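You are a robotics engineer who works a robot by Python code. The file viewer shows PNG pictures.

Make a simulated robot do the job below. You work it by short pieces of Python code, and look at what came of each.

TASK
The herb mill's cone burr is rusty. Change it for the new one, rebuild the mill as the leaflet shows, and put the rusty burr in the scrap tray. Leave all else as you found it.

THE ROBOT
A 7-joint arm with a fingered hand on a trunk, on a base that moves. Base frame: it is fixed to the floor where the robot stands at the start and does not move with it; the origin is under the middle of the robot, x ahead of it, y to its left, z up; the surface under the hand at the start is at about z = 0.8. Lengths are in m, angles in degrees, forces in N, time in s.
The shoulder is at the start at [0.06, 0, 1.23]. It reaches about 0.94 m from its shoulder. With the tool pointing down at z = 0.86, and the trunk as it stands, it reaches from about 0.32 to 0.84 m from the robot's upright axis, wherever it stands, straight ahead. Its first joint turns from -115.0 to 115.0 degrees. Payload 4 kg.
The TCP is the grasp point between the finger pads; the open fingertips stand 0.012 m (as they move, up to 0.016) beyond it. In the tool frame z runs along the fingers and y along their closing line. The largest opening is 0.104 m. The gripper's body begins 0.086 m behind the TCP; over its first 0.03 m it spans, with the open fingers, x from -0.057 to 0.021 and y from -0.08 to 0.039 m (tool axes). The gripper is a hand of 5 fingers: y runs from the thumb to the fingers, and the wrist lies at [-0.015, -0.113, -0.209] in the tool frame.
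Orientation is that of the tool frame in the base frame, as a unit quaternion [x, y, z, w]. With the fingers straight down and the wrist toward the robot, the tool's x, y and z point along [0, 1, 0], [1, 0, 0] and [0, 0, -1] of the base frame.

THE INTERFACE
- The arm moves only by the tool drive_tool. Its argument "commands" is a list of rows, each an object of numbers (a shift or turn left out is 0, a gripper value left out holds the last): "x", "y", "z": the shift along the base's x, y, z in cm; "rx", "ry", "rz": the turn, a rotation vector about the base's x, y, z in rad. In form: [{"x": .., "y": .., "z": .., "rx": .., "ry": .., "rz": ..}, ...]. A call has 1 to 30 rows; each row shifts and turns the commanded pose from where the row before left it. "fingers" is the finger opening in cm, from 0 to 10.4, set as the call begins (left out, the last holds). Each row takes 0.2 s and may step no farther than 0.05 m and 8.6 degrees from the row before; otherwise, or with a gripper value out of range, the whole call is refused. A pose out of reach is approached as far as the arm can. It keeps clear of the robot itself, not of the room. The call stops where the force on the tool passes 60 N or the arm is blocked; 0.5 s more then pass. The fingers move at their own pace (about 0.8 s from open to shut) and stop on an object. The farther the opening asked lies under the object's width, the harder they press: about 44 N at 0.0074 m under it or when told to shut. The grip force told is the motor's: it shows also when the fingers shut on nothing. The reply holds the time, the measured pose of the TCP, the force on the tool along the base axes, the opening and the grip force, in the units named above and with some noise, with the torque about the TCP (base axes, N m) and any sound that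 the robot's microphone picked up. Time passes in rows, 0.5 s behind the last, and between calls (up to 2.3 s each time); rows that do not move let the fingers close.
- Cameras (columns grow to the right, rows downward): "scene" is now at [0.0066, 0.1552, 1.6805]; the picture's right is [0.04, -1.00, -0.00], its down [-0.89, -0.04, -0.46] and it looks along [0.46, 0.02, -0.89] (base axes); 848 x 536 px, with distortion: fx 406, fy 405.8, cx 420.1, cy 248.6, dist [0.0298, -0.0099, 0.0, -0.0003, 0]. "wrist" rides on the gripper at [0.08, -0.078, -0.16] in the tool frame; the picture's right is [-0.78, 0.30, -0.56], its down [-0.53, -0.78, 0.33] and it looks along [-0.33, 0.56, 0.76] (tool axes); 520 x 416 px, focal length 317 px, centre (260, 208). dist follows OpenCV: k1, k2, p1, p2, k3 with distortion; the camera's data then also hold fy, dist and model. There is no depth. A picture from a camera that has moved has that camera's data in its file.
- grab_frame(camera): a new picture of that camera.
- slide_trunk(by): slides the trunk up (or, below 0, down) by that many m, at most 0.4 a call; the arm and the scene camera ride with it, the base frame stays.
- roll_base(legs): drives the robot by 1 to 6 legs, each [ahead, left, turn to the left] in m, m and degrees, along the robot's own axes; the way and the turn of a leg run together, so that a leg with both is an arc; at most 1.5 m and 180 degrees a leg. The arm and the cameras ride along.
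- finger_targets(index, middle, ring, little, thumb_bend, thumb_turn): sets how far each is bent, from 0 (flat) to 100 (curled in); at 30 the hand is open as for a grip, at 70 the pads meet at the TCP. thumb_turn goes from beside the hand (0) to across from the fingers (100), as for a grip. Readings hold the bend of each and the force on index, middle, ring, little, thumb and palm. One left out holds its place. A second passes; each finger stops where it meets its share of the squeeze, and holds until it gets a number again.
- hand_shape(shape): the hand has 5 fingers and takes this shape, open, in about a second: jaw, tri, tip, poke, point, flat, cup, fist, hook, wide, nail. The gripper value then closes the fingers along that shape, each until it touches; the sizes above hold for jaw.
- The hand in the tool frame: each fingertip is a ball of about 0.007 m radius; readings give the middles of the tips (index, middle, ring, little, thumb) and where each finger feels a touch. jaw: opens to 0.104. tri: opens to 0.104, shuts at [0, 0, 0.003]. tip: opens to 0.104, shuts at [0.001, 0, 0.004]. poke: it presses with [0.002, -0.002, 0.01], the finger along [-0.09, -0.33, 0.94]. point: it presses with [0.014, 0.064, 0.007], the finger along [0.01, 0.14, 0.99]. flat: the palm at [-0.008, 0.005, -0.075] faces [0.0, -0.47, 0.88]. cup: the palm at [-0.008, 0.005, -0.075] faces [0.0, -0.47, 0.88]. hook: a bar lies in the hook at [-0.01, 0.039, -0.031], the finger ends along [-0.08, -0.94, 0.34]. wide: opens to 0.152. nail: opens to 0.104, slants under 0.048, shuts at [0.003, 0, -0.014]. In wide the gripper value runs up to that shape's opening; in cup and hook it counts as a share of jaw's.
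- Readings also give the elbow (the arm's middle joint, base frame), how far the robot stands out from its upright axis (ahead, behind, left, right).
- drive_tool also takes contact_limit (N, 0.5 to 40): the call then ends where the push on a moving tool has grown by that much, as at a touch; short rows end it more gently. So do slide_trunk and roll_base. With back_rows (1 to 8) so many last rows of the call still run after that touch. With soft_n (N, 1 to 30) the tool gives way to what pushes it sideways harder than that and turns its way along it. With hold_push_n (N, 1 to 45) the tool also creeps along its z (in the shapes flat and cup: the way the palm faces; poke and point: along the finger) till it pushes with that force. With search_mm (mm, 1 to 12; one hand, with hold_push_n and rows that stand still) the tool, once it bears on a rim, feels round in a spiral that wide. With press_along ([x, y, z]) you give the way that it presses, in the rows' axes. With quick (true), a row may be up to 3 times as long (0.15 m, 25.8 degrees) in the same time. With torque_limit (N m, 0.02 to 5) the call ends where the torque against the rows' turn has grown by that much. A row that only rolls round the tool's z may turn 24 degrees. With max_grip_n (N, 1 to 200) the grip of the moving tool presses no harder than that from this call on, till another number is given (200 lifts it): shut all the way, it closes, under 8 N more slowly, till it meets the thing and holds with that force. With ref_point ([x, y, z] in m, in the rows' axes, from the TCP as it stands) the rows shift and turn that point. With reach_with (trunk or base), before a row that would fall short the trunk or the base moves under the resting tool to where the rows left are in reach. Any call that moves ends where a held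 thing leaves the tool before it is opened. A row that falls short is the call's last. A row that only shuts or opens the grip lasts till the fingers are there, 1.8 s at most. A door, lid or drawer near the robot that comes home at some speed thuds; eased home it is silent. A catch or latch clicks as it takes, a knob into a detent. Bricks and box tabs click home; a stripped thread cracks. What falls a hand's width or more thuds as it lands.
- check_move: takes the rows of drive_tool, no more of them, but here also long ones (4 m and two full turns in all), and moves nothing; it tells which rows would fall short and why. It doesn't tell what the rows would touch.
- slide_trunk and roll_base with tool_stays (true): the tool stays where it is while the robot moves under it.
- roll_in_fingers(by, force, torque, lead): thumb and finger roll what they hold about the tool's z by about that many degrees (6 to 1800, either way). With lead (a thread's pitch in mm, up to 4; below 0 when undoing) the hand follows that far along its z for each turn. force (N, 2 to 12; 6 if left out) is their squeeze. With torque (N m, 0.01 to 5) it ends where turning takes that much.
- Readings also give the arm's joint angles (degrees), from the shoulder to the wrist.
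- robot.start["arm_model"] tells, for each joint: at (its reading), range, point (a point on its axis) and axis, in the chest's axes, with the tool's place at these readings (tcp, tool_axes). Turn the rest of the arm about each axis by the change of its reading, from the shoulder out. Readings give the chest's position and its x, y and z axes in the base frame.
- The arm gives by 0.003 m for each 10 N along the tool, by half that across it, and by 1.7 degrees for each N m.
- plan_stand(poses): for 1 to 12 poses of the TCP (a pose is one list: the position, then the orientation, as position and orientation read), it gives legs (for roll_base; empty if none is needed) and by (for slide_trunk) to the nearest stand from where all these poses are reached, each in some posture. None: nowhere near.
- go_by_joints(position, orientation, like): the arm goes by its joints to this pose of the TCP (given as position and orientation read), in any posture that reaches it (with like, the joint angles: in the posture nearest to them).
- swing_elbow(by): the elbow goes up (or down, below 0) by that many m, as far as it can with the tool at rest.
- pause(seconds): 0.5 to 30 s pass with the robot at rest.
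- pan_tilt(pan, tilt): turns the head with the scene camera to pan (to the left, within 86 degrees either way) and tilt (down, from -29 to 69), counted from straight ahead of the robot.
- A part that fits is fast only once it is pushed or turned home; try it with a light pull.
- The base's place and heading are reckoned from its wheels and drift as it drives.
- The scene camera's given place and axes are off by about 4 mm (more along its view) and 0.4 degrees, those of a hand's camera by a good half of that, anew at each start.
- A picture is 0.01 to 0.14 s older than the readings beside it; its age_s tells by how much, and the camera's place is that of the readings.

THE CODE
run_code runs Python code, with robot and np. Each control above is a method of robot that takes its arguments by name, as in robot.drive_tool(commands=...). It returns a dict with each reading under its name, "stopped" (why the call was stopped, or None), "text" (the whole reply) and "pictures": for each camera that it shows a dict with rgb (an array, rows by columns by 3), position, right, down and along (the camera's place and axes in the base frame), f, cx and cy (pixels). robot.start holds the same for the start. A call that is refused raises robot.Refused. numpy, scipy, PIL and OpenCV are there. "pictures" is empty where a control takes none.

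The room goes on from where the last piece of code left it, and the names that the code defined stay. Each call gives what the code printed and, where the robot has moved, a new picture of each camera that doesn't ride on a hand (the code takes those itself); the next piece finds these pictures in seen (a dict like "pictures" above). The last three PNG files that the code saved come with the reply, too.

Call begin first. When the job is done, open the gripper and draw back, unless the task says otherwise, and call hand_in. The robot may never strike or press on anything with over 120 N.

Request:
begin()

```text
The code runs in /workdir/runs/start0.
clock: 0.0
position: [0.3526, -0.2956, 1.0228]
orientation: [0.707, 0.708, 0.0, 0.0]
force: [-0.8, 0.2, -0.3]
torque: [-0.02, -0.01, -0.01]
finger_gap: 0.1036
grasp_force: 0.1
shape: jaw
bend: [30.0, 30.0, 30.0, 30.0, 30.0, 97.0]
finger forces: [0.1, 0.0, 0.0, 0.0, 0.0, 0.0]
fingertips: [[0.0059, 0.0579, 0.0024], [-0.0106, 0.0592, 0.0039], [-0.0279, 0.0583, 0.0], [-0.0425, 0.0576, -0.019], [0.0002, -0.059, 0.0027]]
joint angles: [12.9, 48.4, -58.6, 118.6, -83.0, -66.8, 51.4]
elbow: [0.3163, -0.0566, 1.4627]
trunk travel left (down, up): [-0.81, 0.18]
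robot x, y, heading: [0.0027, -0.0011, -0.2]
stands out: [0.429, 0.276, 0.276, 0.365]
chest position: [0.0013, -0.0002, 1.2311]
chest axes: [[1.0, 0.0, -0.0012], [0.0, 1.0, 0.0002], [0.0012, -0.0002, 1.0]]
head pan, tilt: [2.4, 62.3]
at 0 s; pictures: scene
```

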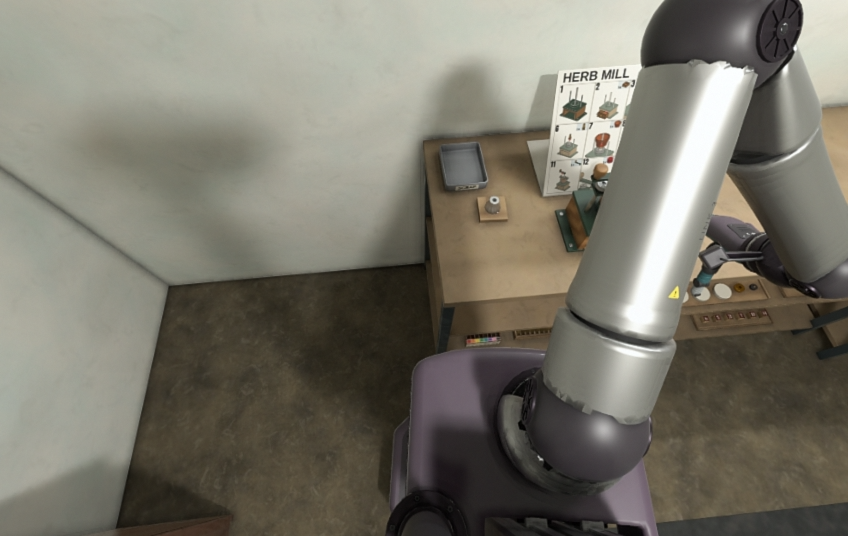

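```python
import numpy as np, cv2
from PIL import Image
print({k:v for k,v in robot.start.items() if k not in('pictures','text')})
r=robot.grab_frame(camera='wrist')
print(r.keys())
p=r['pictures']['wrist']
print({k:v for k,v in p.items() if k!='rgb'})
Image.fromarray(p['rgb']).resize((1040,832),Image.LANCZOS).save('w.png')
```

```text
{'stopped': None, 'clock': 0.0, 'position': [0.3526, -0.2956, 1.0228], 'orientation': [0.707, 0.708, 0.0, 0.0], 'force': [-0.8, 0.2, -0.3], 'torque': [-0.02, -0.01, -0.01], 'finger_gap': 0.1036, 'grasp_force': 0.1, 'shape': 'jaw', 'bend': [30.0, 30.0, 30.0, 30.0, 30.0, 97.0], 'finger forces': [0.1, 0.0, 0.0, 0.0, 0.0, 0.0], 'fingertips': [[0.0059, 0.0579, 0.0024], [-0.0106, 0.0592, 0.0039], [-0.0279, 0.0583, 0.0], [-0.0425, 0.0576, -0.019], [0.0002, -0.059, 0.0027]], 'joint angles': [12.9, 48.4, -58.6, 118.6, -83.0, -66.8, 51.4], 'elbow': [0.3163, -0.0566, 1.4627], 'trunk travel left (down, up)': [-0.81, 0.18], 'robot x, y, heading': [0.0027, -0.0011, -0.2], 'stands out': [0.429, 0.276, 0.276, 0.365], 'chest position': [0.0013, -0.0002, 1.2311], 'chest axes': [[1.0, 0.0, -0.0012], [0.0, 1.0, 0.0002], [0.0012, -0.0002, 1.0]], 'head pan, tilt': [2.4, 62.3], 'arm_model': {'at': [12.91, 48.43, -58.62, 118.6, -83.04, -66.81, 51.4], 'range': [[-112.0, 112.0], [-18.0, 155.0], [-147.0, 147.0], [2.0, 152.0], [-164.0, 164.0], [-115.0, 115.0], [-172.0, 172.0]], 'point': [[0.0586, 0.0002, -0.0998], [0.0585, 0.0003, 0.0002], [0.135, -0.0173, 0.0699], [0.3135, -0.0582, 0.2327], [0.2888, -0.1387, 0.1588], [0.2365, -0.3097, 0.0018], [0.2787, -0.3097, -0.054]], 'axis': [[0.0012, -0.0002, -1.0], [0.2233, 0.9747, 0.0001], [0.7285, -0.167, 0.6644], [0.6692, 0.381, -0.638], [-0.22, -0.7185, -0.6598], [-0.6234, 0.6238, -0.4714], [0.6031, -0.0001, -0.7977]], 'slides':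 [False, False, False, False, False, False, False], 'tcp': [0.3503, -0.2947, -0.2073], 'tool_axes': [[0.0, 1.0, -0.0001], [1.0, 0.0, 0.0016], [0.0016, -0.0001, -1.0]]}}
dict_keys(['stopped', 'text', 'taken', 'pictures'])
{'position': array([ 0.2752, -0.2155,  1.1832]), 'right': array([ 0.2979, -0.7748,  0.5576]), 'down': array([-0.7758, -0.5369, -0.3315]), 'along': array([ 0.5562, -0.3339, -0.761 ]), 'f': 317.1, 'cx': 260.0, 'cy': 208.0, 'age_s': 0.12}
at 0 s; pictures: w.png
```

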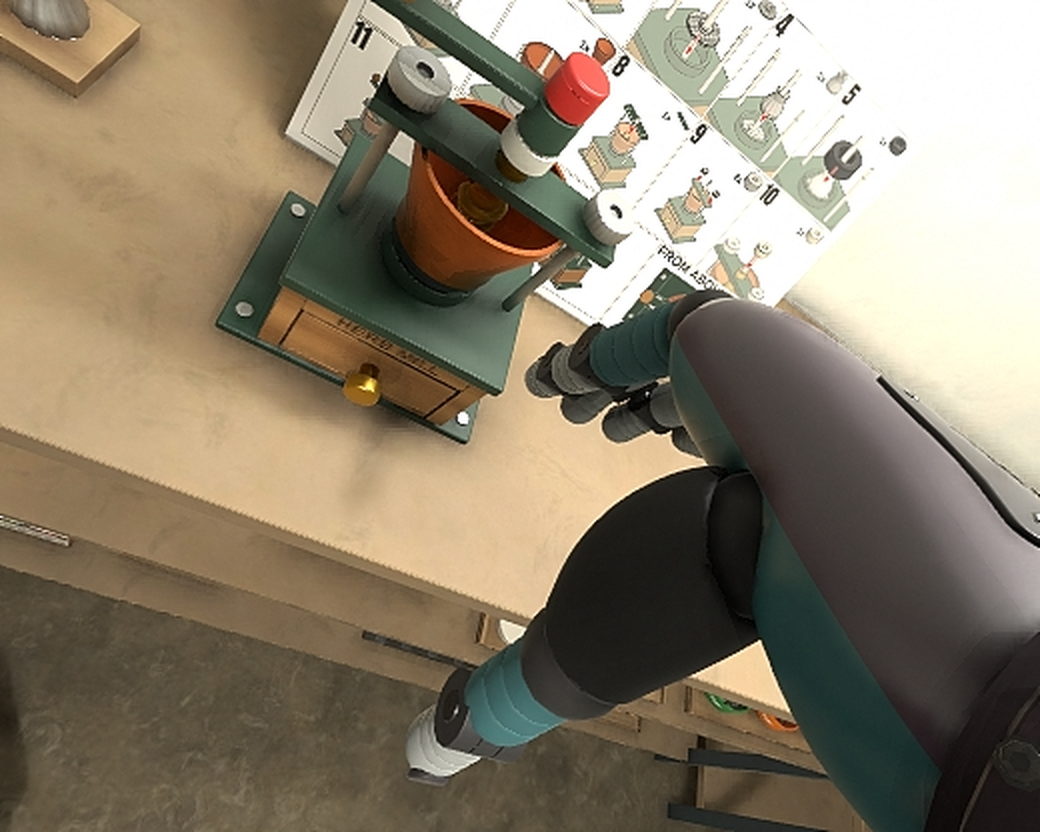

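```python
from scipy.spatial.transform import Rotation as Rot
import json
S={'last':robot.start}
def keep(r):
    if 'position' in r: S['last']=r
    return r
def pos(): return np.array(S['last']['position'],float)
def ori(): return Rot.from_quat(S['last']['orientation'])
def brief(r=None):
    r=r or S['last']
    print('pos',r['position'],'q',r['orientation'],'F',r['force'],'T',r['torque'],'gap',r['finger_gap'],'gf',r['grasp_force'],'ff',r.get('finger forces'),'stop',r['stopped'])
def rows_to(p,R=None,step=0.04,ang=7.5,p0=None,R0=None):
    p0=pos() if p0 is None else p0
    R0=ori() if R0 is None else R0
    d=np.array(p,float)-p0
    rv=(R*R0.inv()).as_rotvec() if R is not None else np.zeros(3)
    n=int(max(1,np.ceil(np.linalg.norm(d)/step),np.ceil(np.degrees(np.linalg.norm(rv))/ang)))
    return [dict(x=d[0]*100/n,y=d[1]*100/n,z=d[2]*100/n,rx=rv[0]/n,ry=rv[1]/n,rz=rv[2]/n) for _ in range(n)]
def grab(c):
    return robot.grab_frame(camera=c)['pictures'][c]
def save(p,name,scale=2,box=None):
    im=Image.fromarray(p['rgb'] if isinstance(p,dict) else p)
    if box: im=im.crop(box)
    im.resize((int(im.width*scale),int(im.height*scale)),Image.LANCZOS).save(name)
rows=rows_to([0.25,-0.55,1.10])
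print(robot.check_move(commands=rows)['text'])
r=keep(robot.drive_tool(commands=rows)); print(r['text'])
r=keep(robot.pan_tilt(pan=-32,tilt=50)); 
```

```text
every row is in reach
fingertips at the last pose, as now bent (base frame): [[0.307, -0.543, 1.097], [0.308, -0.56, 1.096], [0.308, -0.577, 1.1], [0.306, -0.592, 1.119], [0.19, -0.549, 1.098]]
clock: 2.9
position: [0.2488, -0.5513, 1.1003]
orientation: [0.707, 0.708, 0.0, -0.001]
force: [-0.4, -0.7, -0.3]
torque: [0.01, 0.01, 0.02]
finger_gap: 0.1036
grasp_force: 0.0
shape: jaw
bend: [30.0, 30.0, 30.0, 30.0, 30.0, 97.0]
finger forces: [0.0, 0.1, 0.0, 0.0, 0.1, 0.0]
fingertips: [[0.0059, 0.0579, 0.0024], [-0.0106, 0.0592, 0.0039], [-0.0279, 0.0583, 0.0], [-0.0425, 0.0576, -0.019], [0.0002, -0.059, 0.0027]]
joint angles: [53.1, 60.6, -58.2, 69.7, -95.2, -88.7, 66.1]
elbow: [0.2442, -0.2444, 1.4029]
joints allow a turn about the tool's z of: [100.0, -60.0]
trunk travel left (down, up): [-0.81, 0.18]
robot x, y, heading: [0.0027, -0.0011, -0.2]
stands out: [0.325, 0.276, 0.276, 0.617]
chest position: [0.001, -0.0015, 1.2291]
chest axes: [[1.0, 0.0, -0.0008], [0.0, 1.0, 0.0013], [0.0008, -0.0013, 1.0]]
head pan, tilt: [2.4, 62.3]
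at 4 s; pictures: scene
```

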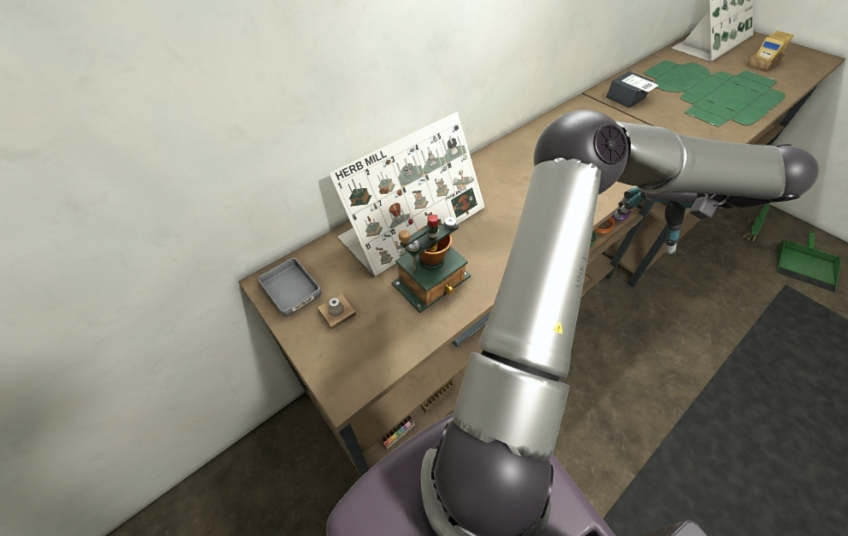

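```python
p=seen['scene']
print({k:v for k,v in p.items() if k!='rgb'})
save(p,'a.png',5,(320,100,500,320))
save(p,'b.png',6,(240,230,400,350))
```

```text
{'position': array([0.0074, 0.1094, 1.6961]), 'right': array([-5.284e-01, -8.490e-01, -7.000e-04]), 'down': array([-0.6503,  0.4053, -0.6425]), 'along': array([ 0.5458, -0.339 , -0.7663]), 'f': 406.0, 'cx': 420.1, 'cy': 248.6, 'fy': 405.8, 'dist': array([ 0.0298, -0.0099,  0.    , -0.0003,  0.    ]), 'model': 'radial', 'age_s': 0.109}
at 4 s; pictures: a.png, b.png
```

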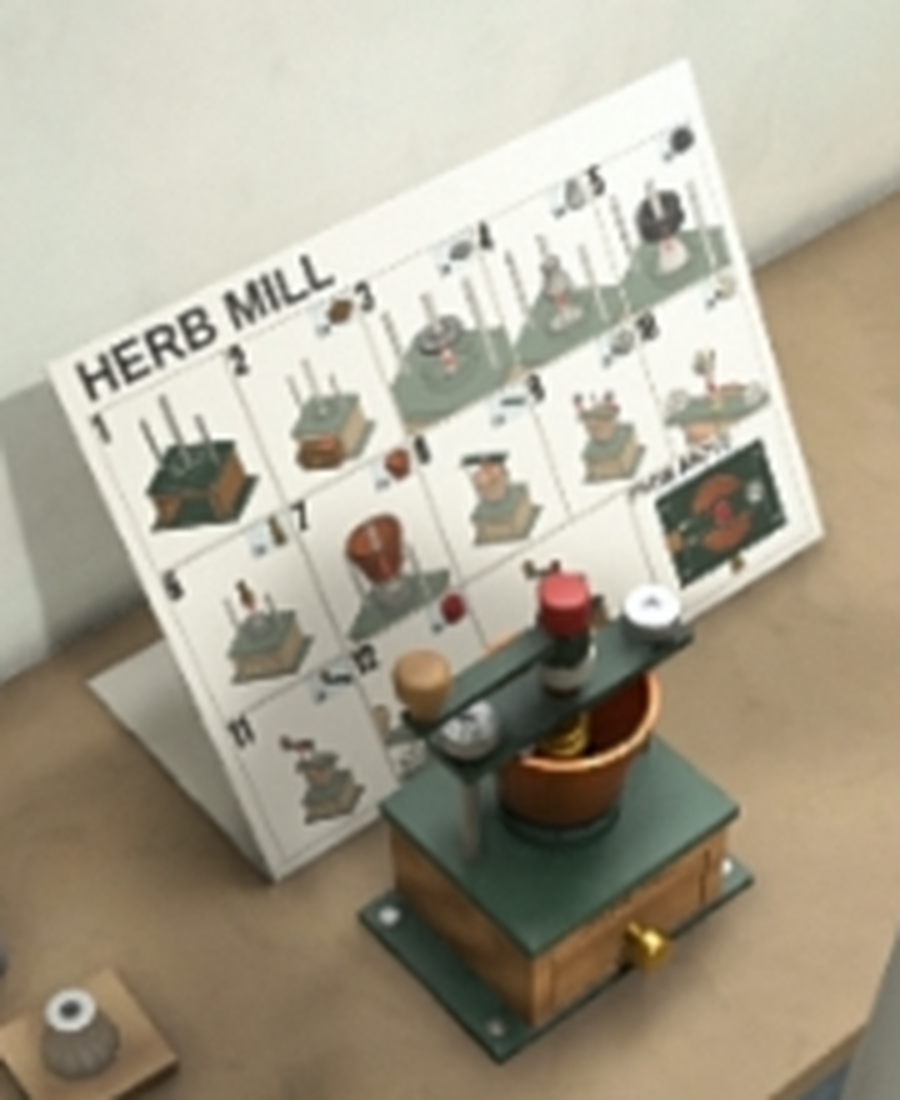

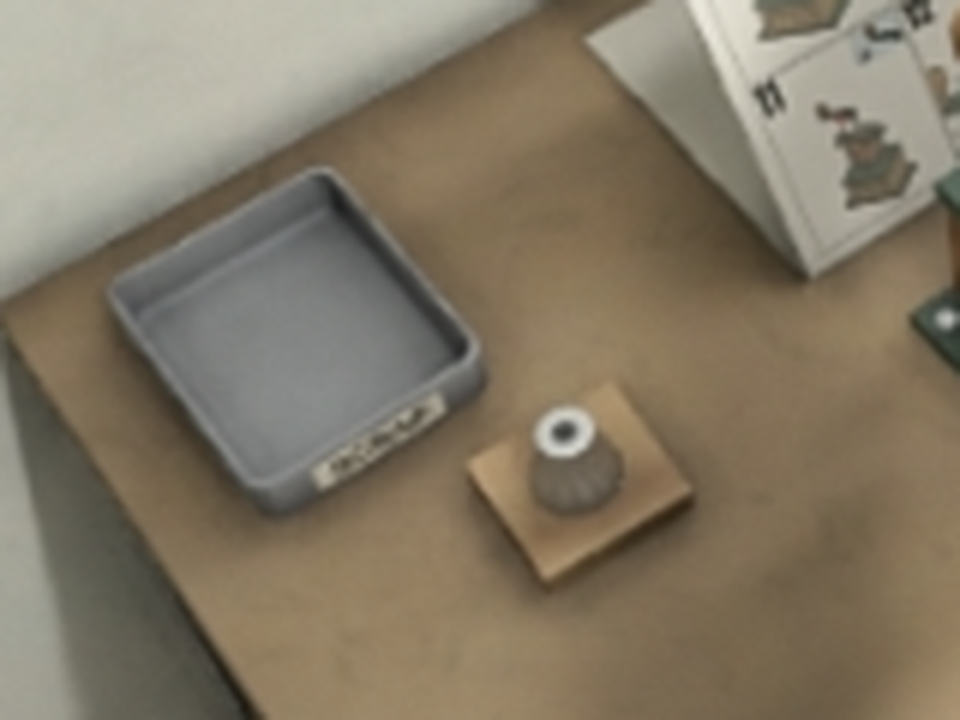

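```python
def ray(p,u,v):
    K=np.array([[p['f'],0,p['cx']],[0,p.get('fy',p['f']),p['cy']],[0,0,1]],float)
    d=np.array(p.get('dist',np.zeros(5)),float)
    xy=cv2.undistortPoints(np.array([[[u,v]]],float),K,d)[0,0]
    w=xy[0]*np.array(p['right'])+xy[1]*np.array(p['down'])+np.array(p['along'])
    return np.array(p['position'],float),w/np.linalg.norm(w)
def onz(p,u,v,z):
    o,d=ray(p,u,v); return o+d*(z-o[2])/d[2]
def proj(p,X):
    X=np.atleast_2d(np.array(X,float))-np.array(p['position'])
    c=np.stack([X@np.array(p['right']),X@np.array(p['down']),X@np.array(p['along'])],1)
    K=np.array([[p['f'],0,p['cx']],[0,p.get('fy',p['f']),p['cy']],[0,0,1]],float)
    d=np.array(p.get('dist',np.zeros(5)),float)
    return cv2.projectPoints(c,np.zeros(3),np.zeros(3),K,d)[0][:,0]
def tri(obs):
    A=np.zeros((3,3));b=np.zeros(3)
    for p,u,v in obs:
        o,d=ray(p,u,v);M=np.eye(3)-np.outer(d,d);A+=M;b+=M@o
    X=np.linalg.solve(A,b)
    return X,[np.round(proj(p,X)[0]-[u,v],1).tolist() for p,u,v in obs]
np.set_printoptions(precision=4,suppress=True)
sc1=seen['scene']
w0=robot.start
for n,(u,v) in dict(leafBL=(320+275/5,100+880/5),leafBR=(320+825/5,100+535/5),baseFL=(320+500/5,100+1060/5),baseFR=(320+752/5,100+880/5),baseBL=(320+360/5,100+918/5),block=(240+578/6,230+490/6),tray=(240+300/6,230+360/6),tabFL=(338,428),tabBL=(240,282),tabBR=(582,94)).items():
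    print(n,onz(sc1,u,v,0.8))
```

```text
leafBL [ 0.6279 -0.1312  0.8   ]
leafBR [ 0.6827 -0.5507  0.8   ]
baseFL [ 0.4669 -0.1755  0.8   ]
baseFR [ 0.4904 -0.3518  0.8   ]
baseBL [ 0.5814 -0.1582  0.8   ]
block [0.5805 0.0045 0.8   ]
tray [0.7063 0.0806 0.8   ]
tabFL [0.3205 0.1175 0.8   ]
tabBL [0.8017 0.1844 0.8   ]
tabBR [ 1.0041 -1.3078  0.8   ]
at 4 s; pictures: none, as the robot has not moved
```

```python
R0=Rot.from_matrix(np.array([[0,1,0],[1,0,0],[0,0,-1]]).T)
pw=grab('wrist')
Rt=ori()
CP=Rt.inv().apply(pw['position']-pos()); CR=Rt.inv().apply(pw['right']); CD=Rt.inv().apply(pw['down']); CA=Rt.inv().apply(pw['along'])
print(CP,CR,CD,CA)
def view_pose(R,T,u,v,d):
    w=(u-260)/317.1*CR+(v-208)/317.1*CD+CA; w/=np.linalg.norm(w)
    C=np.array(T)-R.apply(w)*d
    return C-R.apply(CP),C
def RZ(a): return Rot.from_euler('z',a,degrees=True)
def RY(a): return Rot.from_euler('y',a,degrees=True)
def RX(a): return Rot.from_euler('x',a,degrees=True)
for yaw,pit in [(20,-15),(20,-25),(30,-15),(10,-20),(35,0)]:
    R=RY(pit)*RZ(yaw)*R0
    P,C=view_pose(R,[0.71,-0.335,0.95],220,130,0.33)
    print(yaw,pit,P,C,R.apply(CA),R.apply(CR))
```

```text
[ 0.0807 -0.0779 -0.1603] [-0.777   0.2934 -0.5569] [-0.5329 -0.7777  0.3335] [-0.3353  0.556   0.7606]
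20 -15 [ 0.571  -0.4298  0.9934] [ 0.4322 -0.3805  1.1221] [ 0.8123 -0.1249 -0.5698] [ 0.3789 -0.6298  0.6781]
20 -25 [ 0.5656 -0.4298  0.9686] [ 0.4065 -0.3805  1.0713] [ 0.8989 -0.1249 -0.4201] [ 0.2554 -0.6298  0.7336]
30 -15 [ 0.5887 -0.4497  0.9981] [ 0.4431 -0.4187  1.1251] [ 0.8239 -0.0123 -0.5667] [ 0.4766 -0.5262  0.7043]
10 -20 [ 0.5541 -0.407   0.9761] [ 0.414  -0.341   1.0957] [ 0.8294 -0.2336 -0.5076] [ 0.2078 -0.7143  0.6683]
35 0 [ 0.6157 -0.4584  1.0279] [ 0.5056 -0.4369  1.1882] [ 0.6477  0.0443 -0.7606] [ 0.686  -0.4682  0.5569]
at 4 s; pictures: none, as the robot has not moved
```

```python
def go(p,R=None,step=0.04,ang=7.5,**kw):
    rows=rows_to(p,R,step,ang)
    while len(rows)>30:
        r=keep(robot.drive_tool(commands=rows[:30],**kw)); rows=rows[30:]
        if r['stopped']: brief(r); return r
    r=keep(robot.drive_tool(commands=rows,**kw)); brief(r); return r
R=RY(-20)*RZ(20)*R0
print(robot.check_move(commands=rows_to([0.54,-0.43,1.06],R))['text'])
r=go([0.54,-0.43,1.06],R)
w1=grab('wrist'); save(w1,'w.png',2)
```

```text
every row is in reach
fingertips at the last pose, as now bent (base frame): [[0.591, -0.402, 1.075], [0.598, -0.418, 1.077], [0.602, -0.434, 1.082], [0.598, -0.449, 1.101], [0.489, -0.448, 1.039]]
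pos [0.5432, -0.4294, 1.0598] q [0.565, 0.807, 0.101, 0.14] F [-0.2, 0.4, 0.0] T [-0.02, 0.02, -0.02] gap 0.1039 gf 0.2 ff [0.0, 0.0, 0.1, 0.1, 0.0, 0.0] stop None
at 6 s; pictures: scene, w.png
```

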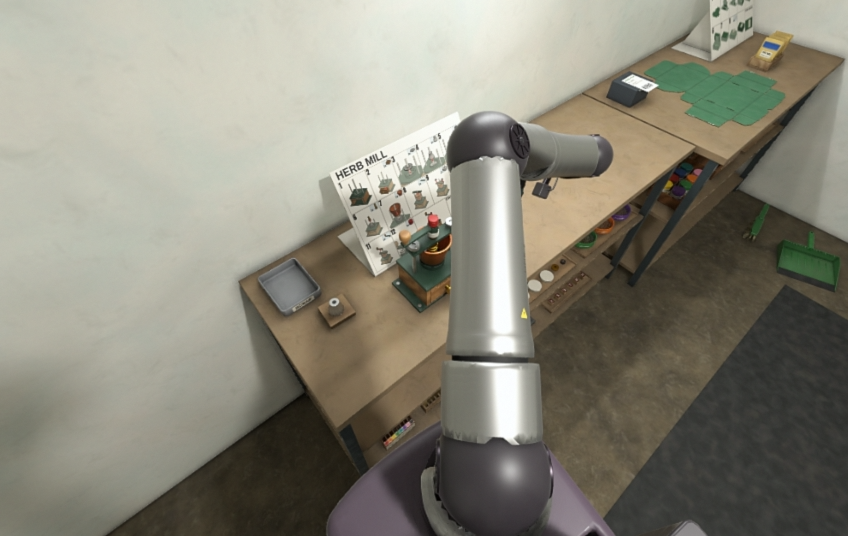

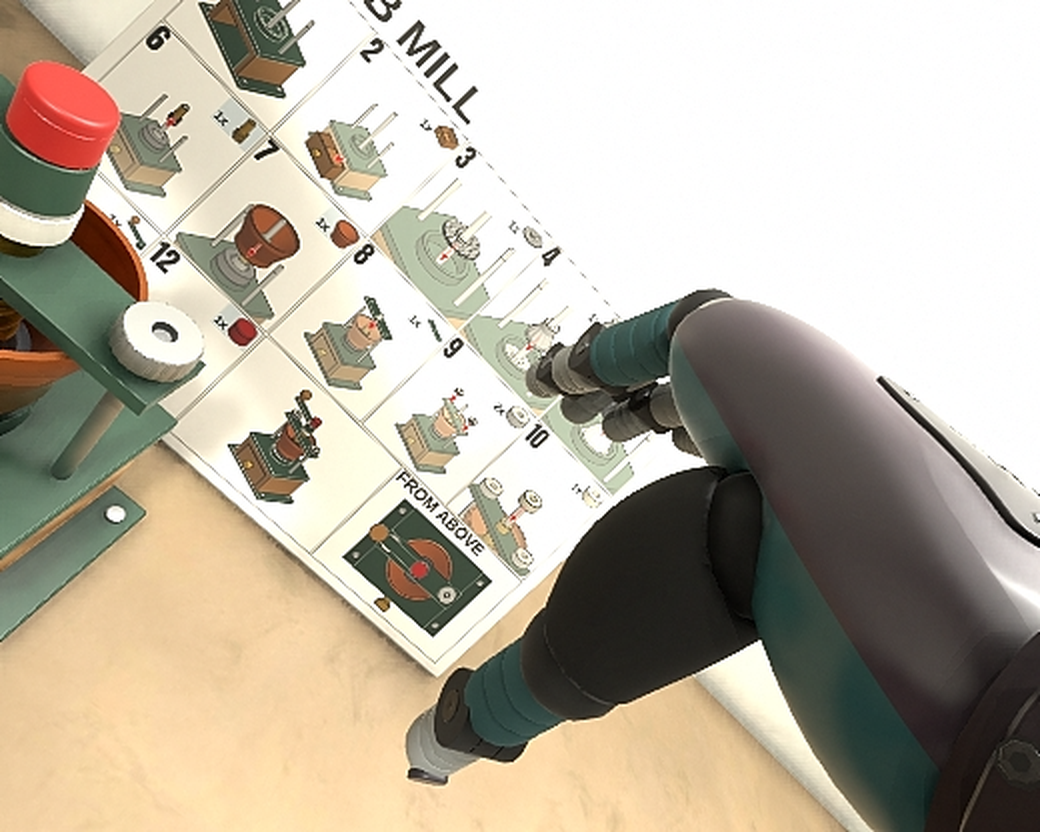

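```python
w00=dict(position=np.array([0.2752,-0.2155,1.1832]),right=np.array([0.2979,-0.7748,0.5576]),down=np.array([-0.7758,-0.5369,-0.3315]),along=np.array([0.5562,-0.3339,-0.761]),f=317.1,cx=260.,cy=208.)
print('BR',tri([(sc1,485,207),(w1,217.5,338)]))
print('BL',tri([(sc1,375,276),(w00,143,67)]))
print('cap',tri([(sc1,320+563/5,100+588/5),(w00,584/2,76/2),(w1,72/2,93/2)]))
print('nutR',tri([(sc1,320+652/5,100+603/5),(w00,615/2,212/2),(w1,163/2,331/2)]))
print('nutL',tri([(sc1,320+468/5,100+720/5),(w00,425/2,69/2)]))
print('n2',tri([(sc1,320+235/5,100+358/5),(w1,372/2,52/2)]))
print('n3',tri([(sc1,320+365/5,100+295/5),(w1,465/2,158/2)]))
print('n4',tri([(sc1,320+485/5,100+237/5),(w1,550/2,258/2),(w00,783/2,25/2)]))
print('n10',tri([(sc1,320+645/5,100+330/5),(w1,538/2,437/2),(w00,768/2,195/2)]))
print('n8',tri([(sc1,320+420/5,100+450/5),(w1,363/2,254/2),(w00,620/2,66/2)]))
```

```text
BR (array([ 0.6593, -0.5243,  0.8412]), [[-0.6, -2.0], [-4.0, 3.1]])
BL (array([ 0.6212, -0.1292,  0.818 ]), [[-0.1, -1.9], [-3.2, 1.9]])
cap (array([ 0.5396, -0.2511,  1.0432]), [[-1.2, -1.3], [1.8, 3.2], [-7.4, -0.6]])
nutR (array([ 0.5459, -0.3068,  0.9993]), [[-1.3, -1.8], [0.7, 3.2], [-6.3, 0.6]])
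nutL (array([ 0.5212, -0.1935,  1.0058]), [[0.3, -1.4], [-3.7, 1.0]])
n2 (array([ 0.7678, -0.2054,  1.035 ]), [[0.1, -1.0], [-2.1, 0.4]])
n3 (array([ 0.773 , -0.2842,  1.0383]), [[0.1, -0.8], [-1.8, 0.3]])
n4 (array([ 0.7808, -0.3604,  1.04  ]), [[-0.4, -0.7], [-2.0, -1.4], [0.9, 2.5]])
n10 (array([ 0.7442, -0.4433,  0.9699]), [[-0.4, -1.3], [-3.5, -0.8], [1.3, 2.0]])
n8 (array([ 0.7302, -0.288 ,  0.965 ]), [[-0.3, -1.6], [-3.1, -0.6], [0.1, 2.1]])
at 6 s; pictures: none, as the robot has not moved
```

```python
LP=np.array([[0.6593,-0.5243,0.8412],[0.6212,-0.1292,0.818],[0.7678,-0.2054,1.035],[0.773,-0.2842,1.0383],[0.7808,-0.3604,1.04],[0.7442,-0.4433,0.9699],[0.7302,-0.288,0.965]])
Lc=LP.mean(0); u_,s_,vt=np.linalg.svd(LP-Lc); Ln=vt[2]*np.sign(vt[2][2]); print(Lc,Ln,(LP-Lc)@Ln)
Lx=np.cross([0,0,1],Ln); Lx/=np.linalg.norm(Lx); Ly=np.cross(Ln,Lx); print(Lx,Ly)
def rectify(p,c,w,h,res=0.0004):
    xs=np.arange(-w/2,w/2,res); ys=np.arange(h/2,-h/2,-res)
    X,Y=np.meshgrid(xs,ys)
    P=np.array(c)+X.reshape(-1,1)*Lx+Y.reshape(-1,1)*Ly
    Q=P-p['position']; z=Q@p['along']
    U=(p['f']*(Q@p['right'])/z+p['cx']).reshape(X.shape).astype(np.float32); V=(p['f']*(Q@p['down'])/z+p['cy']).reshape(X.shape).astype(np.float32)
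    return cv2.remap(p['rgb'],U,V,cv2.INTER_CUBIC)
def gam(im,g=2.0): return (255*(im/255.)**g).astype(np.uint8)
Image.fromarray(gam(rectify(w1,Lc+0.0*Lx,0.48,0.36),1.6)).save('a.png')
```

```text
[ 0.7252 -0.3193  0.9582] [-0.8348 -0.0532  0.548 ] [ 0.0018 -0.0001  0.0005  0.0021  0.0006 -0.0028 -0.0021]
[ 0.0636 -0.998   0.    ] [0.5469 0.0348 0.8365]
at 6 s; pictures: a.png
```

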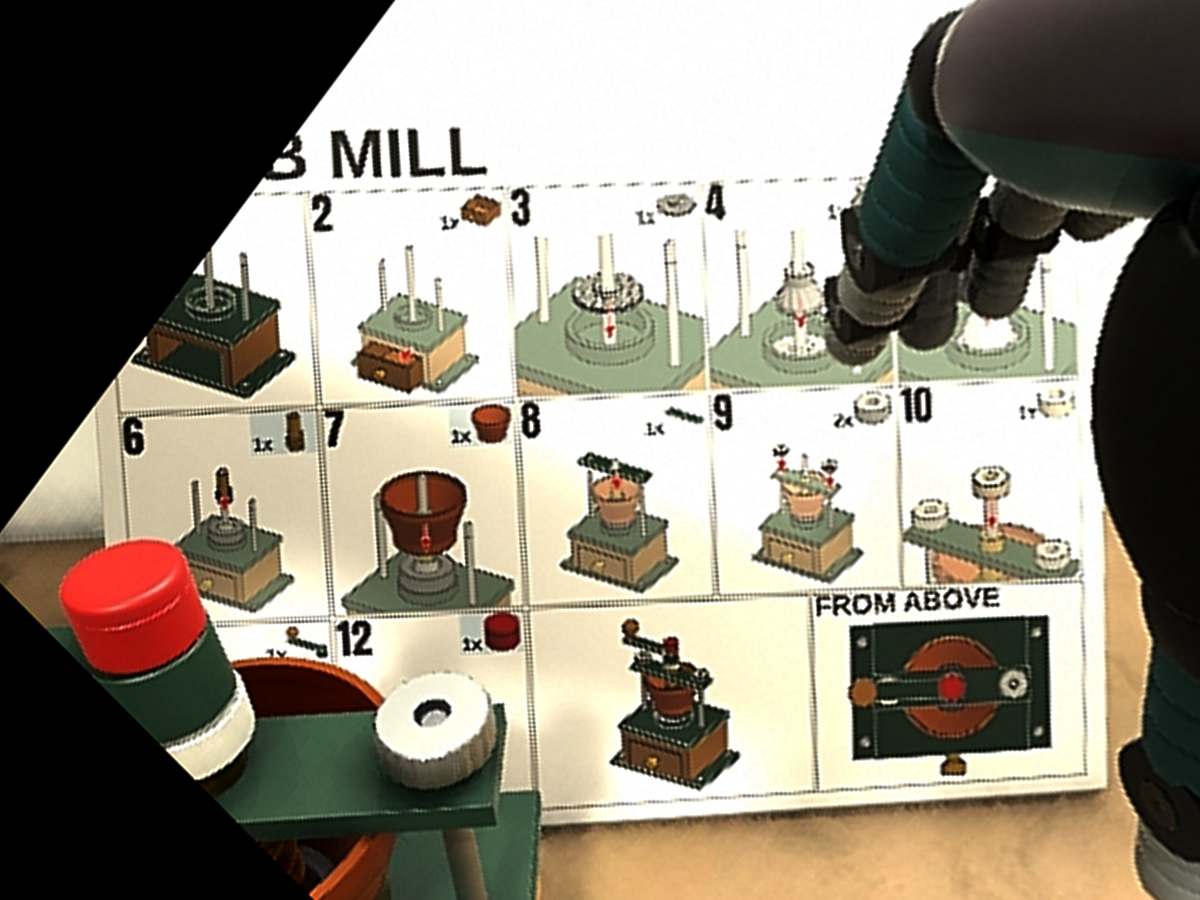

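```python
import itertools
HB=np.array(list(itertools.product([-0.058,0.024],[-0.068,0,0.074],[-0.129,-0.06,0.011]))+[[-0.015,-0.113,-0.209],[0.08,-0.078,-0.16]])
def clear(P,R):
    X=P+R.apply(HB)
    dl=((X-Lc)@Ln).min()
    # mill box
    lo=np.array([0.47,-0.345,0.8]);hi=np.array([0.60,-0.16,1.05])
    dm=np.linalg.norm(np.maximum(0,np.maximum(lo-X,X-hi)),axis=1).min()
    return dl,dm,X[:,2].min()
def best_view(T,d,uvs=((130,100),(180,90),(100,180),(240,70))):
    out=[]
    for yaw in range(-20,80,10):
      for pit in range(-40,25,5):
        for (u,v) in uvs:
            R=RY(pit)*RZ(yaw)*R0
            P,C=view_pose(R,T,u,v,d)
            dl,dm,zm=clear(P,R)
            cs=(C-T)@Ln/d
            if dl>0.025 and dm>0.035 and zm>0.87: out.append((cs,yaw,pit,u,v,P,dl,dm))
    out.sort(key=lambda t:-t[0]); return out
T45=Lc+0.11*Lx+0.06*Ly
for d in (0.18,0.2,0.22):
    for o in best_view(T45,d)[:5]: print(d,o)
```

```text
0.22 (np.float64(0.8677320065810252), -20, 15, 240, 70, array([ 0.645 , -0.4588,  1.0103]), np.float64(0.02589549419483152), np.float64(0.06803480008769425))
0.22 (np.float64(0.8352544774270941), -20, 20, 240, 70, array([ 0.6456, -0.4588,  1.0207]), np.float64(0.03018651730987485), np.float64(0.06803480008769419))
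0.22 (np.float64(0.8128480177356151), -20, 20, 180, 90, array([ 0.6659, -0.4877,  1.0398]), np.float64(0.025257096177749357), np.float64(0.0973470465227759))
at 6 s; pictures: none, as the robot has not moved
```

```python
R=RY(5)*RZ(-10)*R0
P,C=view_pose(R,T45,190,120,0.26); print(P,C,clear(P,R))
print(robot.check_move(commands=rows_to(P,R))['text'])
r=go(P,R); robot.pause(seconds=0.5)
w2=grab('wrist'); save(w2,'w.png',2)
Image.fromarray(gam(rectify(w2,T45-0.03*Ly-0.02*Lx,0.27,0.2,0.00022),1.6)).save('a.png')
```

```text
[ 0.6611 -0.4861  1.0512] [ 0.6126 -0.393   1.2163] (np.float64(0.03979130283485848), np.float64(0.10563028244580058), np.float64(1.0334860961661987))
every row is in reach
fingertips at the last pose, as now bent (base frame): [[0.716, -0.488, 1.044], [0.714, -0.505, 1.043], [0.712, -0.522, 1.047], [0.709, -0.536, 1.067], [0.601, -0.474, 1.055]]
pos [0.6587, -0.4845, 1.0524] q [0.766, 0.642, -0.036, -0.024] F [-0.8, 0.9, -0.3] T [0.01, 0.06, -0.01] gap 0.1039 gf 0.1 ff [0.1, 0.0, 0.1, 0.1, 0.0, 0.1] stop None
at 9 s; pictures: scene, w.png, a.png
```

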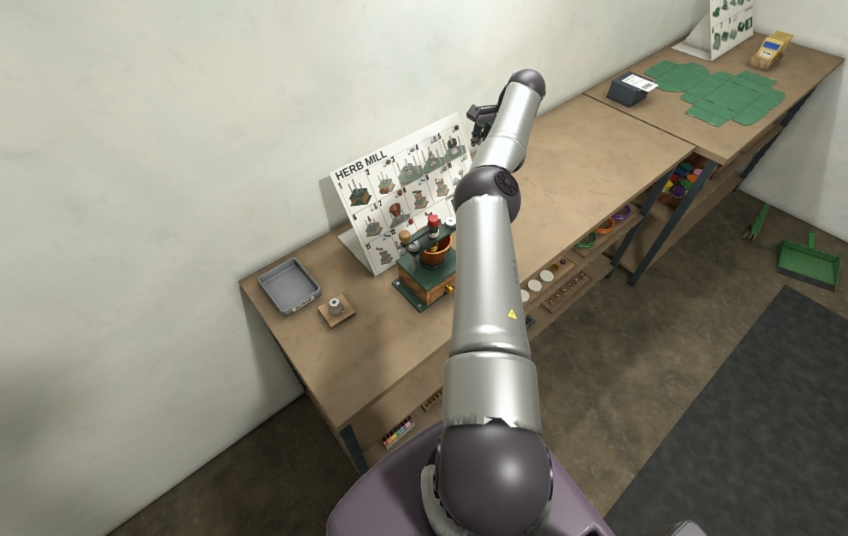

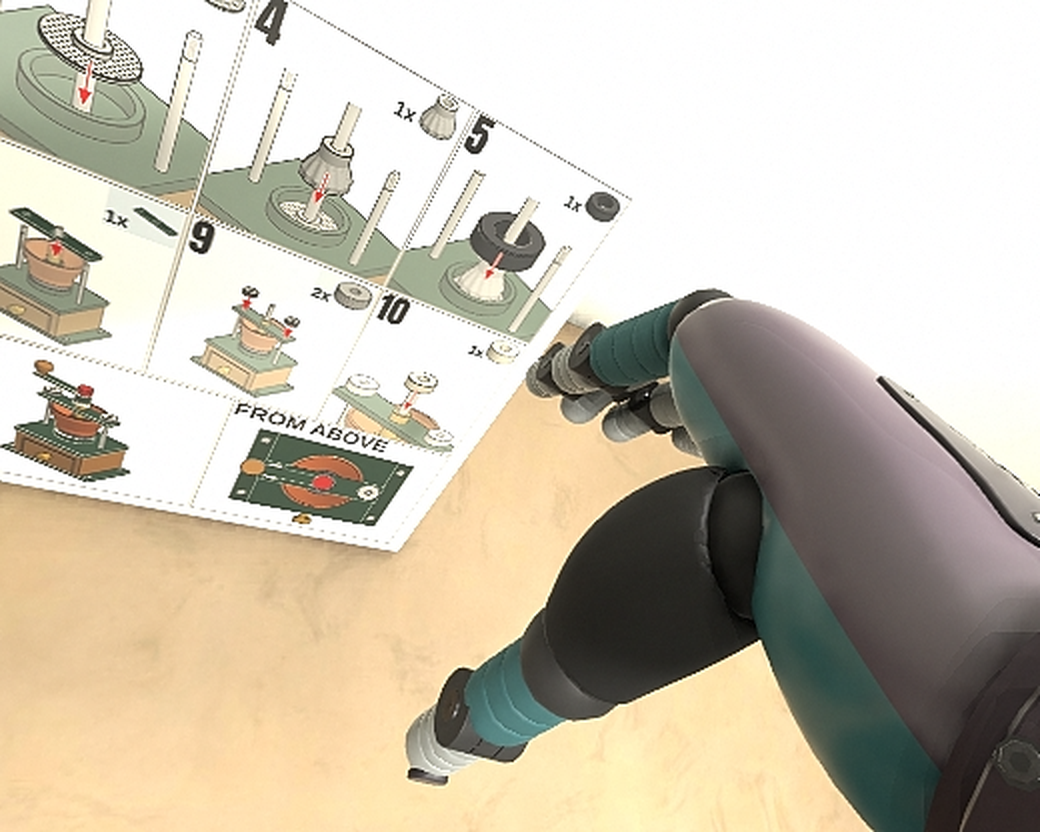

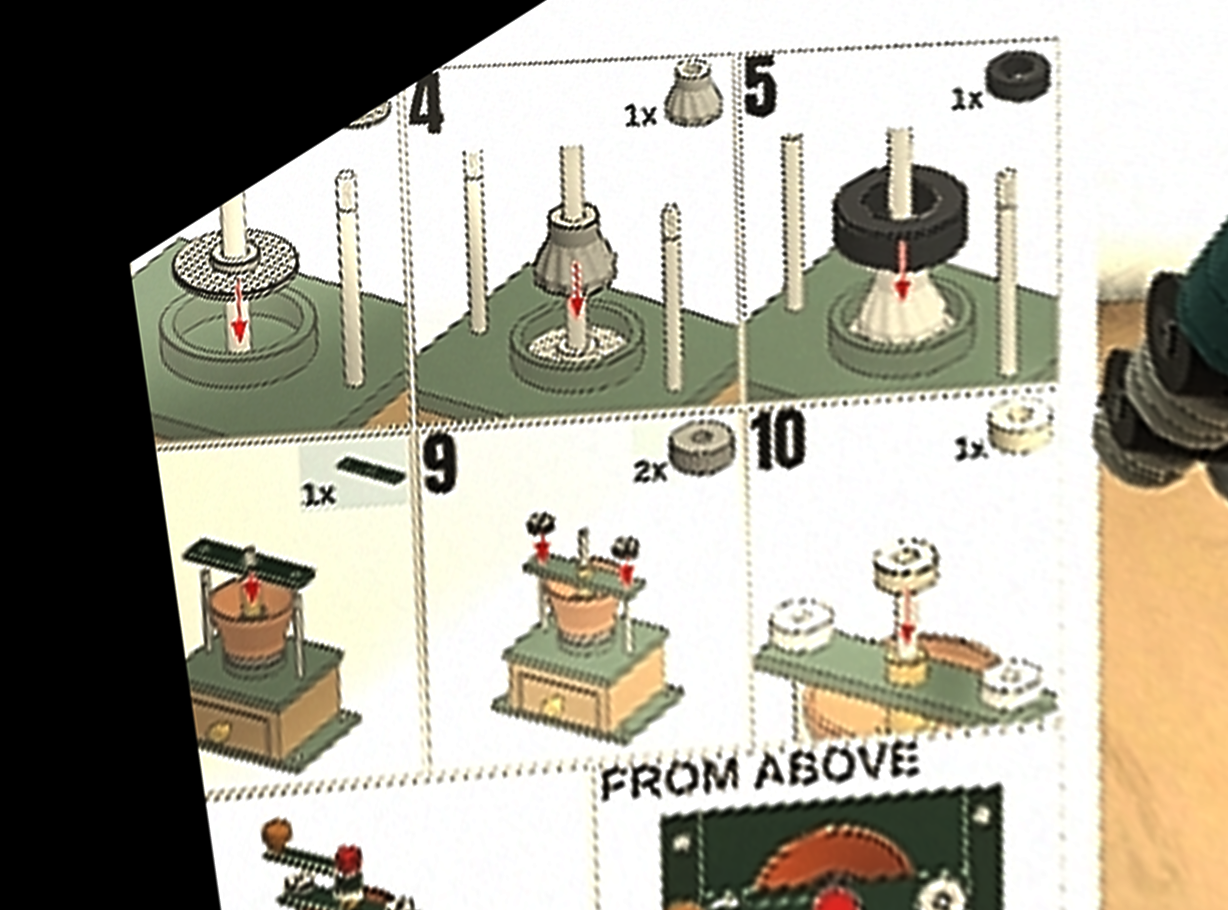

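```python
T67=Lc-0.13*Lx-0.02*Ly
R=RY(5)*RZ(-10)*R0
P=np.array([0.645,-0.29,1.09]); print(clear(P,R))
go([0.655,-0.48,1.10],R); go(P,R); robot.pause(seconds=0.5)
w3=grab('wrist'); save(w3,'w.png',2)
Image.fromarray(gam(rectify(w3,T67+0.02*Lx,0.25,0.27,0.00025),1.4)).save('a.png')
```

```text
(np.float64(0.06410055358535605), np.float64(0.034515184139424004), np.float64(1.0723270896722288))
pos [0.6561, -0.481, 1.0991] q [0.766, 0.642, -0.033, -0.031] F [-0.3, 0.0, 0.9] T [0.02, 0.02, 0.0] gap 0.1039 gf 0.0 ff [0.1, 0.0, 0.0, 0.0, 0.0, 0.0] stop None
pos [0.6433, -0.2859, 1.0888] q [0.766, 0.641, -0.035, -0.028] F [-0.2, 0.5, -0.1] T [0.01, 0.0, 0.01] gap 0.1039 gf 0.1 ff [0.1, 0.0, 0.0, 0.1, 0.1, 0.0] stop None
at 13 s; pictures: scene, w.png, a.png
```

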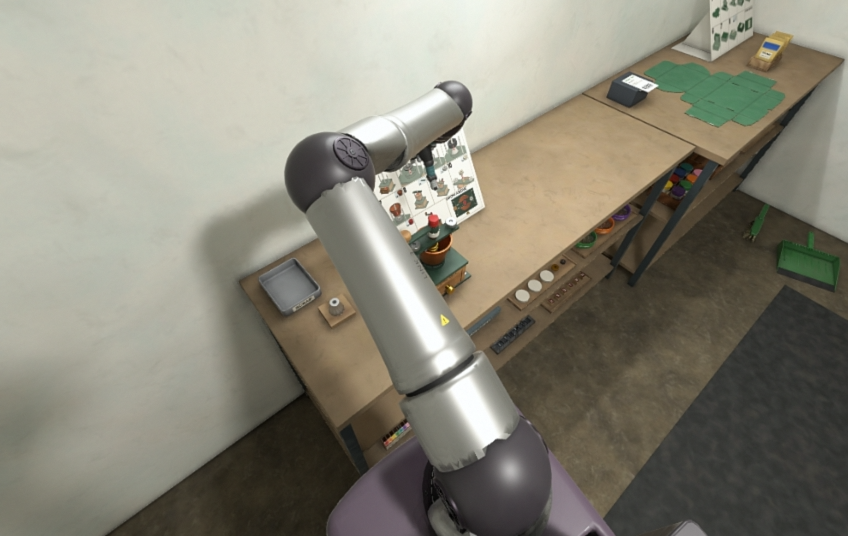

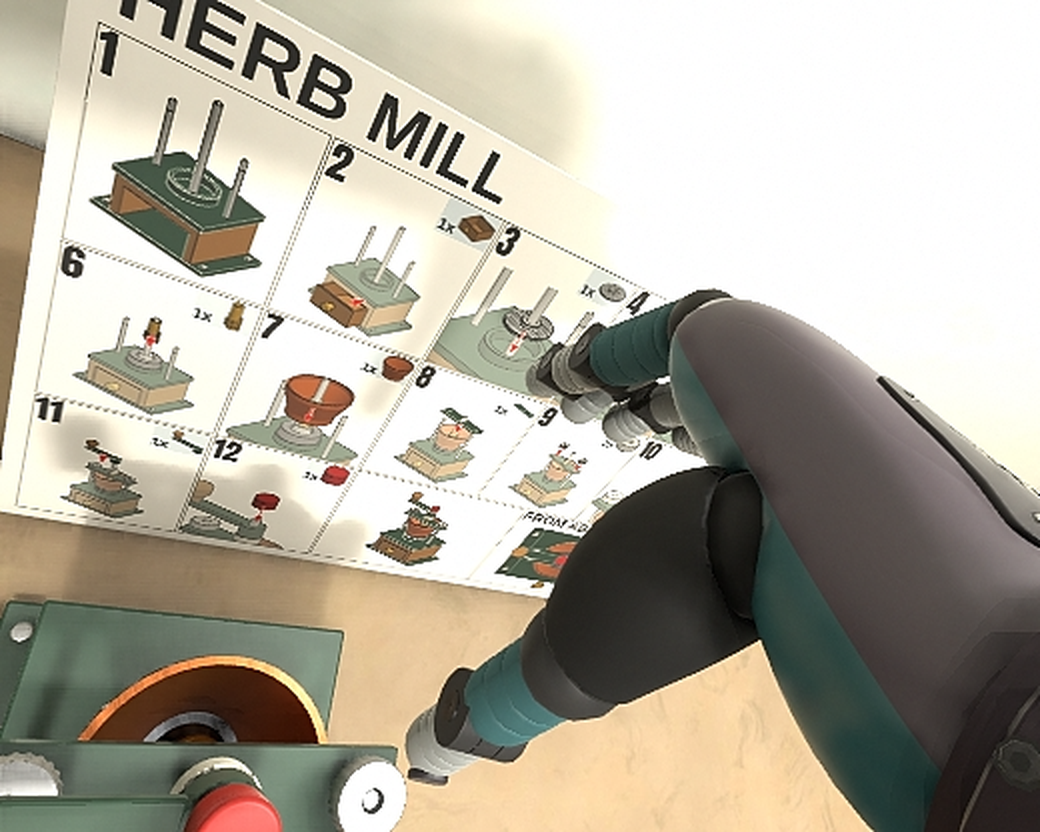

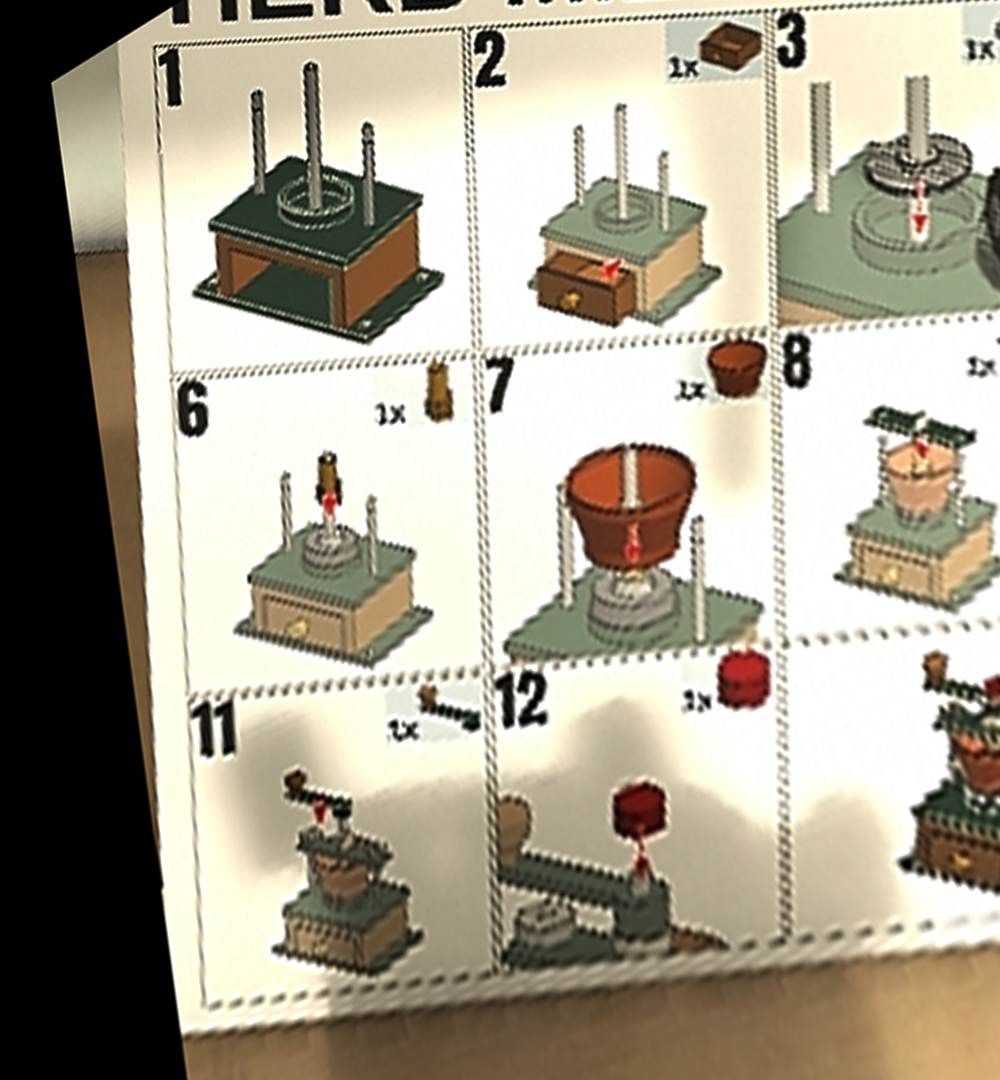

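```python
def settle(t=0.5): return keep(robot.pause(seconds=t))
def gop(p,R=None,tol=0.0008,n=2,**kw):
    r=go(p,R,**kw)
    if r['stopped']: return r
    for i in range(n):
        settle()
        e=np.array(p)-pos(); ea=np.degrees((R*ori().inv()).magnitude()) if R is not None else 0
        if np.linalg.norm(e)<tol and ea<0.4: break
        keep(robot.drive_tool(commands=rows_to(p,R)))
    brief(); return S['last']
V={}
def snap(name,scale=2,box=None,f=None):
    settle(); p=grab('wrist'); p['tcp']=pos(); p['R']=ori(); V[name]=p
    save(p,f or name+'.png',scale,box); return p
for i in range(4):
    settle(); p=grab('wrist'); print(S['last']['position'],S['last']['orientation'],p['position'],p['along'])
go([0.50,-0.30,1.12],R0)
gop([0.52,-0.29,1.10],R0); snap('v1')
gop([0.42,-0.33,1.10],RZ(20)*R0)
gop([0.42,-0.34,0.98],RY(-15)*RZ(30)*R0); snap('v2')
```

```text
[0.6434, -0.2857, 1.0888] [0.766, 0.641, -0.035, -0.028] [ 0.5964 -0.1933  1.2533] [ 0.4181 -0.4294 -0.8005]
[0.6434, -0.2857, 1.0888] [0.766, 0.641, -0.035, -0.028] [ 0.5964 -0.1933  1.2533] [ 0.4181 -0.4294 -0.8005]
[0.6434, -0.2857, 1.0888] [0.765, 0.642, -0.035, -0.028] [ 0.5964 -0.1933  1.2533] [ 0.4181 -0.4294 -0.8005]
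[0.6434, -0.2857, 1.0888] [0.766, 0.641, -0.035, -0.028] [ 0.5964 -0.1933  1.2533] [ 0.4181 -0.4294 -0.8005]
pos [0.5019, -0.3004, 1.1222] q [0.705, 0.71, 0.003, 0.001] F [0.4, -0.7, -1.0] T [0.04, -0.02, 0.01] gap 0.1039 gf 0.2 ff [0.0, 0.1, 0.0, 0.0, 0.0, 0.0] stop None
pos [0.5192, -0.2924, 1.099] q [0.707, 0.707, -0.002, 0.001] F [0.4, 0.2, 0.2] T [0.02, 0.0, -0.03] gap 0.1039 gf 0.1 ff [0.0, 0.0, 0.0, 0.0, 0.0, 0.0] stop None
pos [0.5201, -0.2892, 1.0992] q [0.707, 0.707, 0.001, 0.002] F [0.8, 0.2, -0.7] T [-0.03, -0.03, -0.01] gap 0.1039 gf 0.0 ff [0.0, 0.0, 0.0, 0.0, 0.0, 0.1] stop None
pos [0.4188, -0.3309, 1.0999] q [0.571, 0.821, -0.002, 0.0] F [-0.3, 0.6, 0.4] T [-0.02, -0.03, 0.01] gap 0.1039 gf 0.1 ff [0.1, 0.1, 0.0, 0.0, 0.1, 0.0] stop None
pos [0.42, -0.3293, 1.1] q [0.572, 0.82, -0.002, 0.001] F [0.5, 0.9, 0.4] T [0.01, -0.05, 0.03] gap 0.1039 gf 0.1 ff [0.0, 0.1, 0.0, 0.0, 0.0, 0.0] stop None
pos [0.4185, -0.3395, 0.9792] q [0.497, 0.858, 0.066, 0.113] F [-0.6, 0.4, -0.9] T [-0.01, -0.03, 0.02] gap 0.1039 gf 0.0 ff [0.1, 0.0, 0.0, 0.0, 0.0, 0.0] stop None
pos [0.4203, -0.3392, 0.9811] q [0.497, 0.858, 0.066, 0.111] F [-1.0, -0.4, 0.6] T [-0.02, 0.02, 0.0] gap 0.1039 gf 0.2 ff [0.1, 0.0, 0.0, 0.0, 0.1, 0.0] stop None
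at 28 s; pictures: scene, v1.png, v2.png
```

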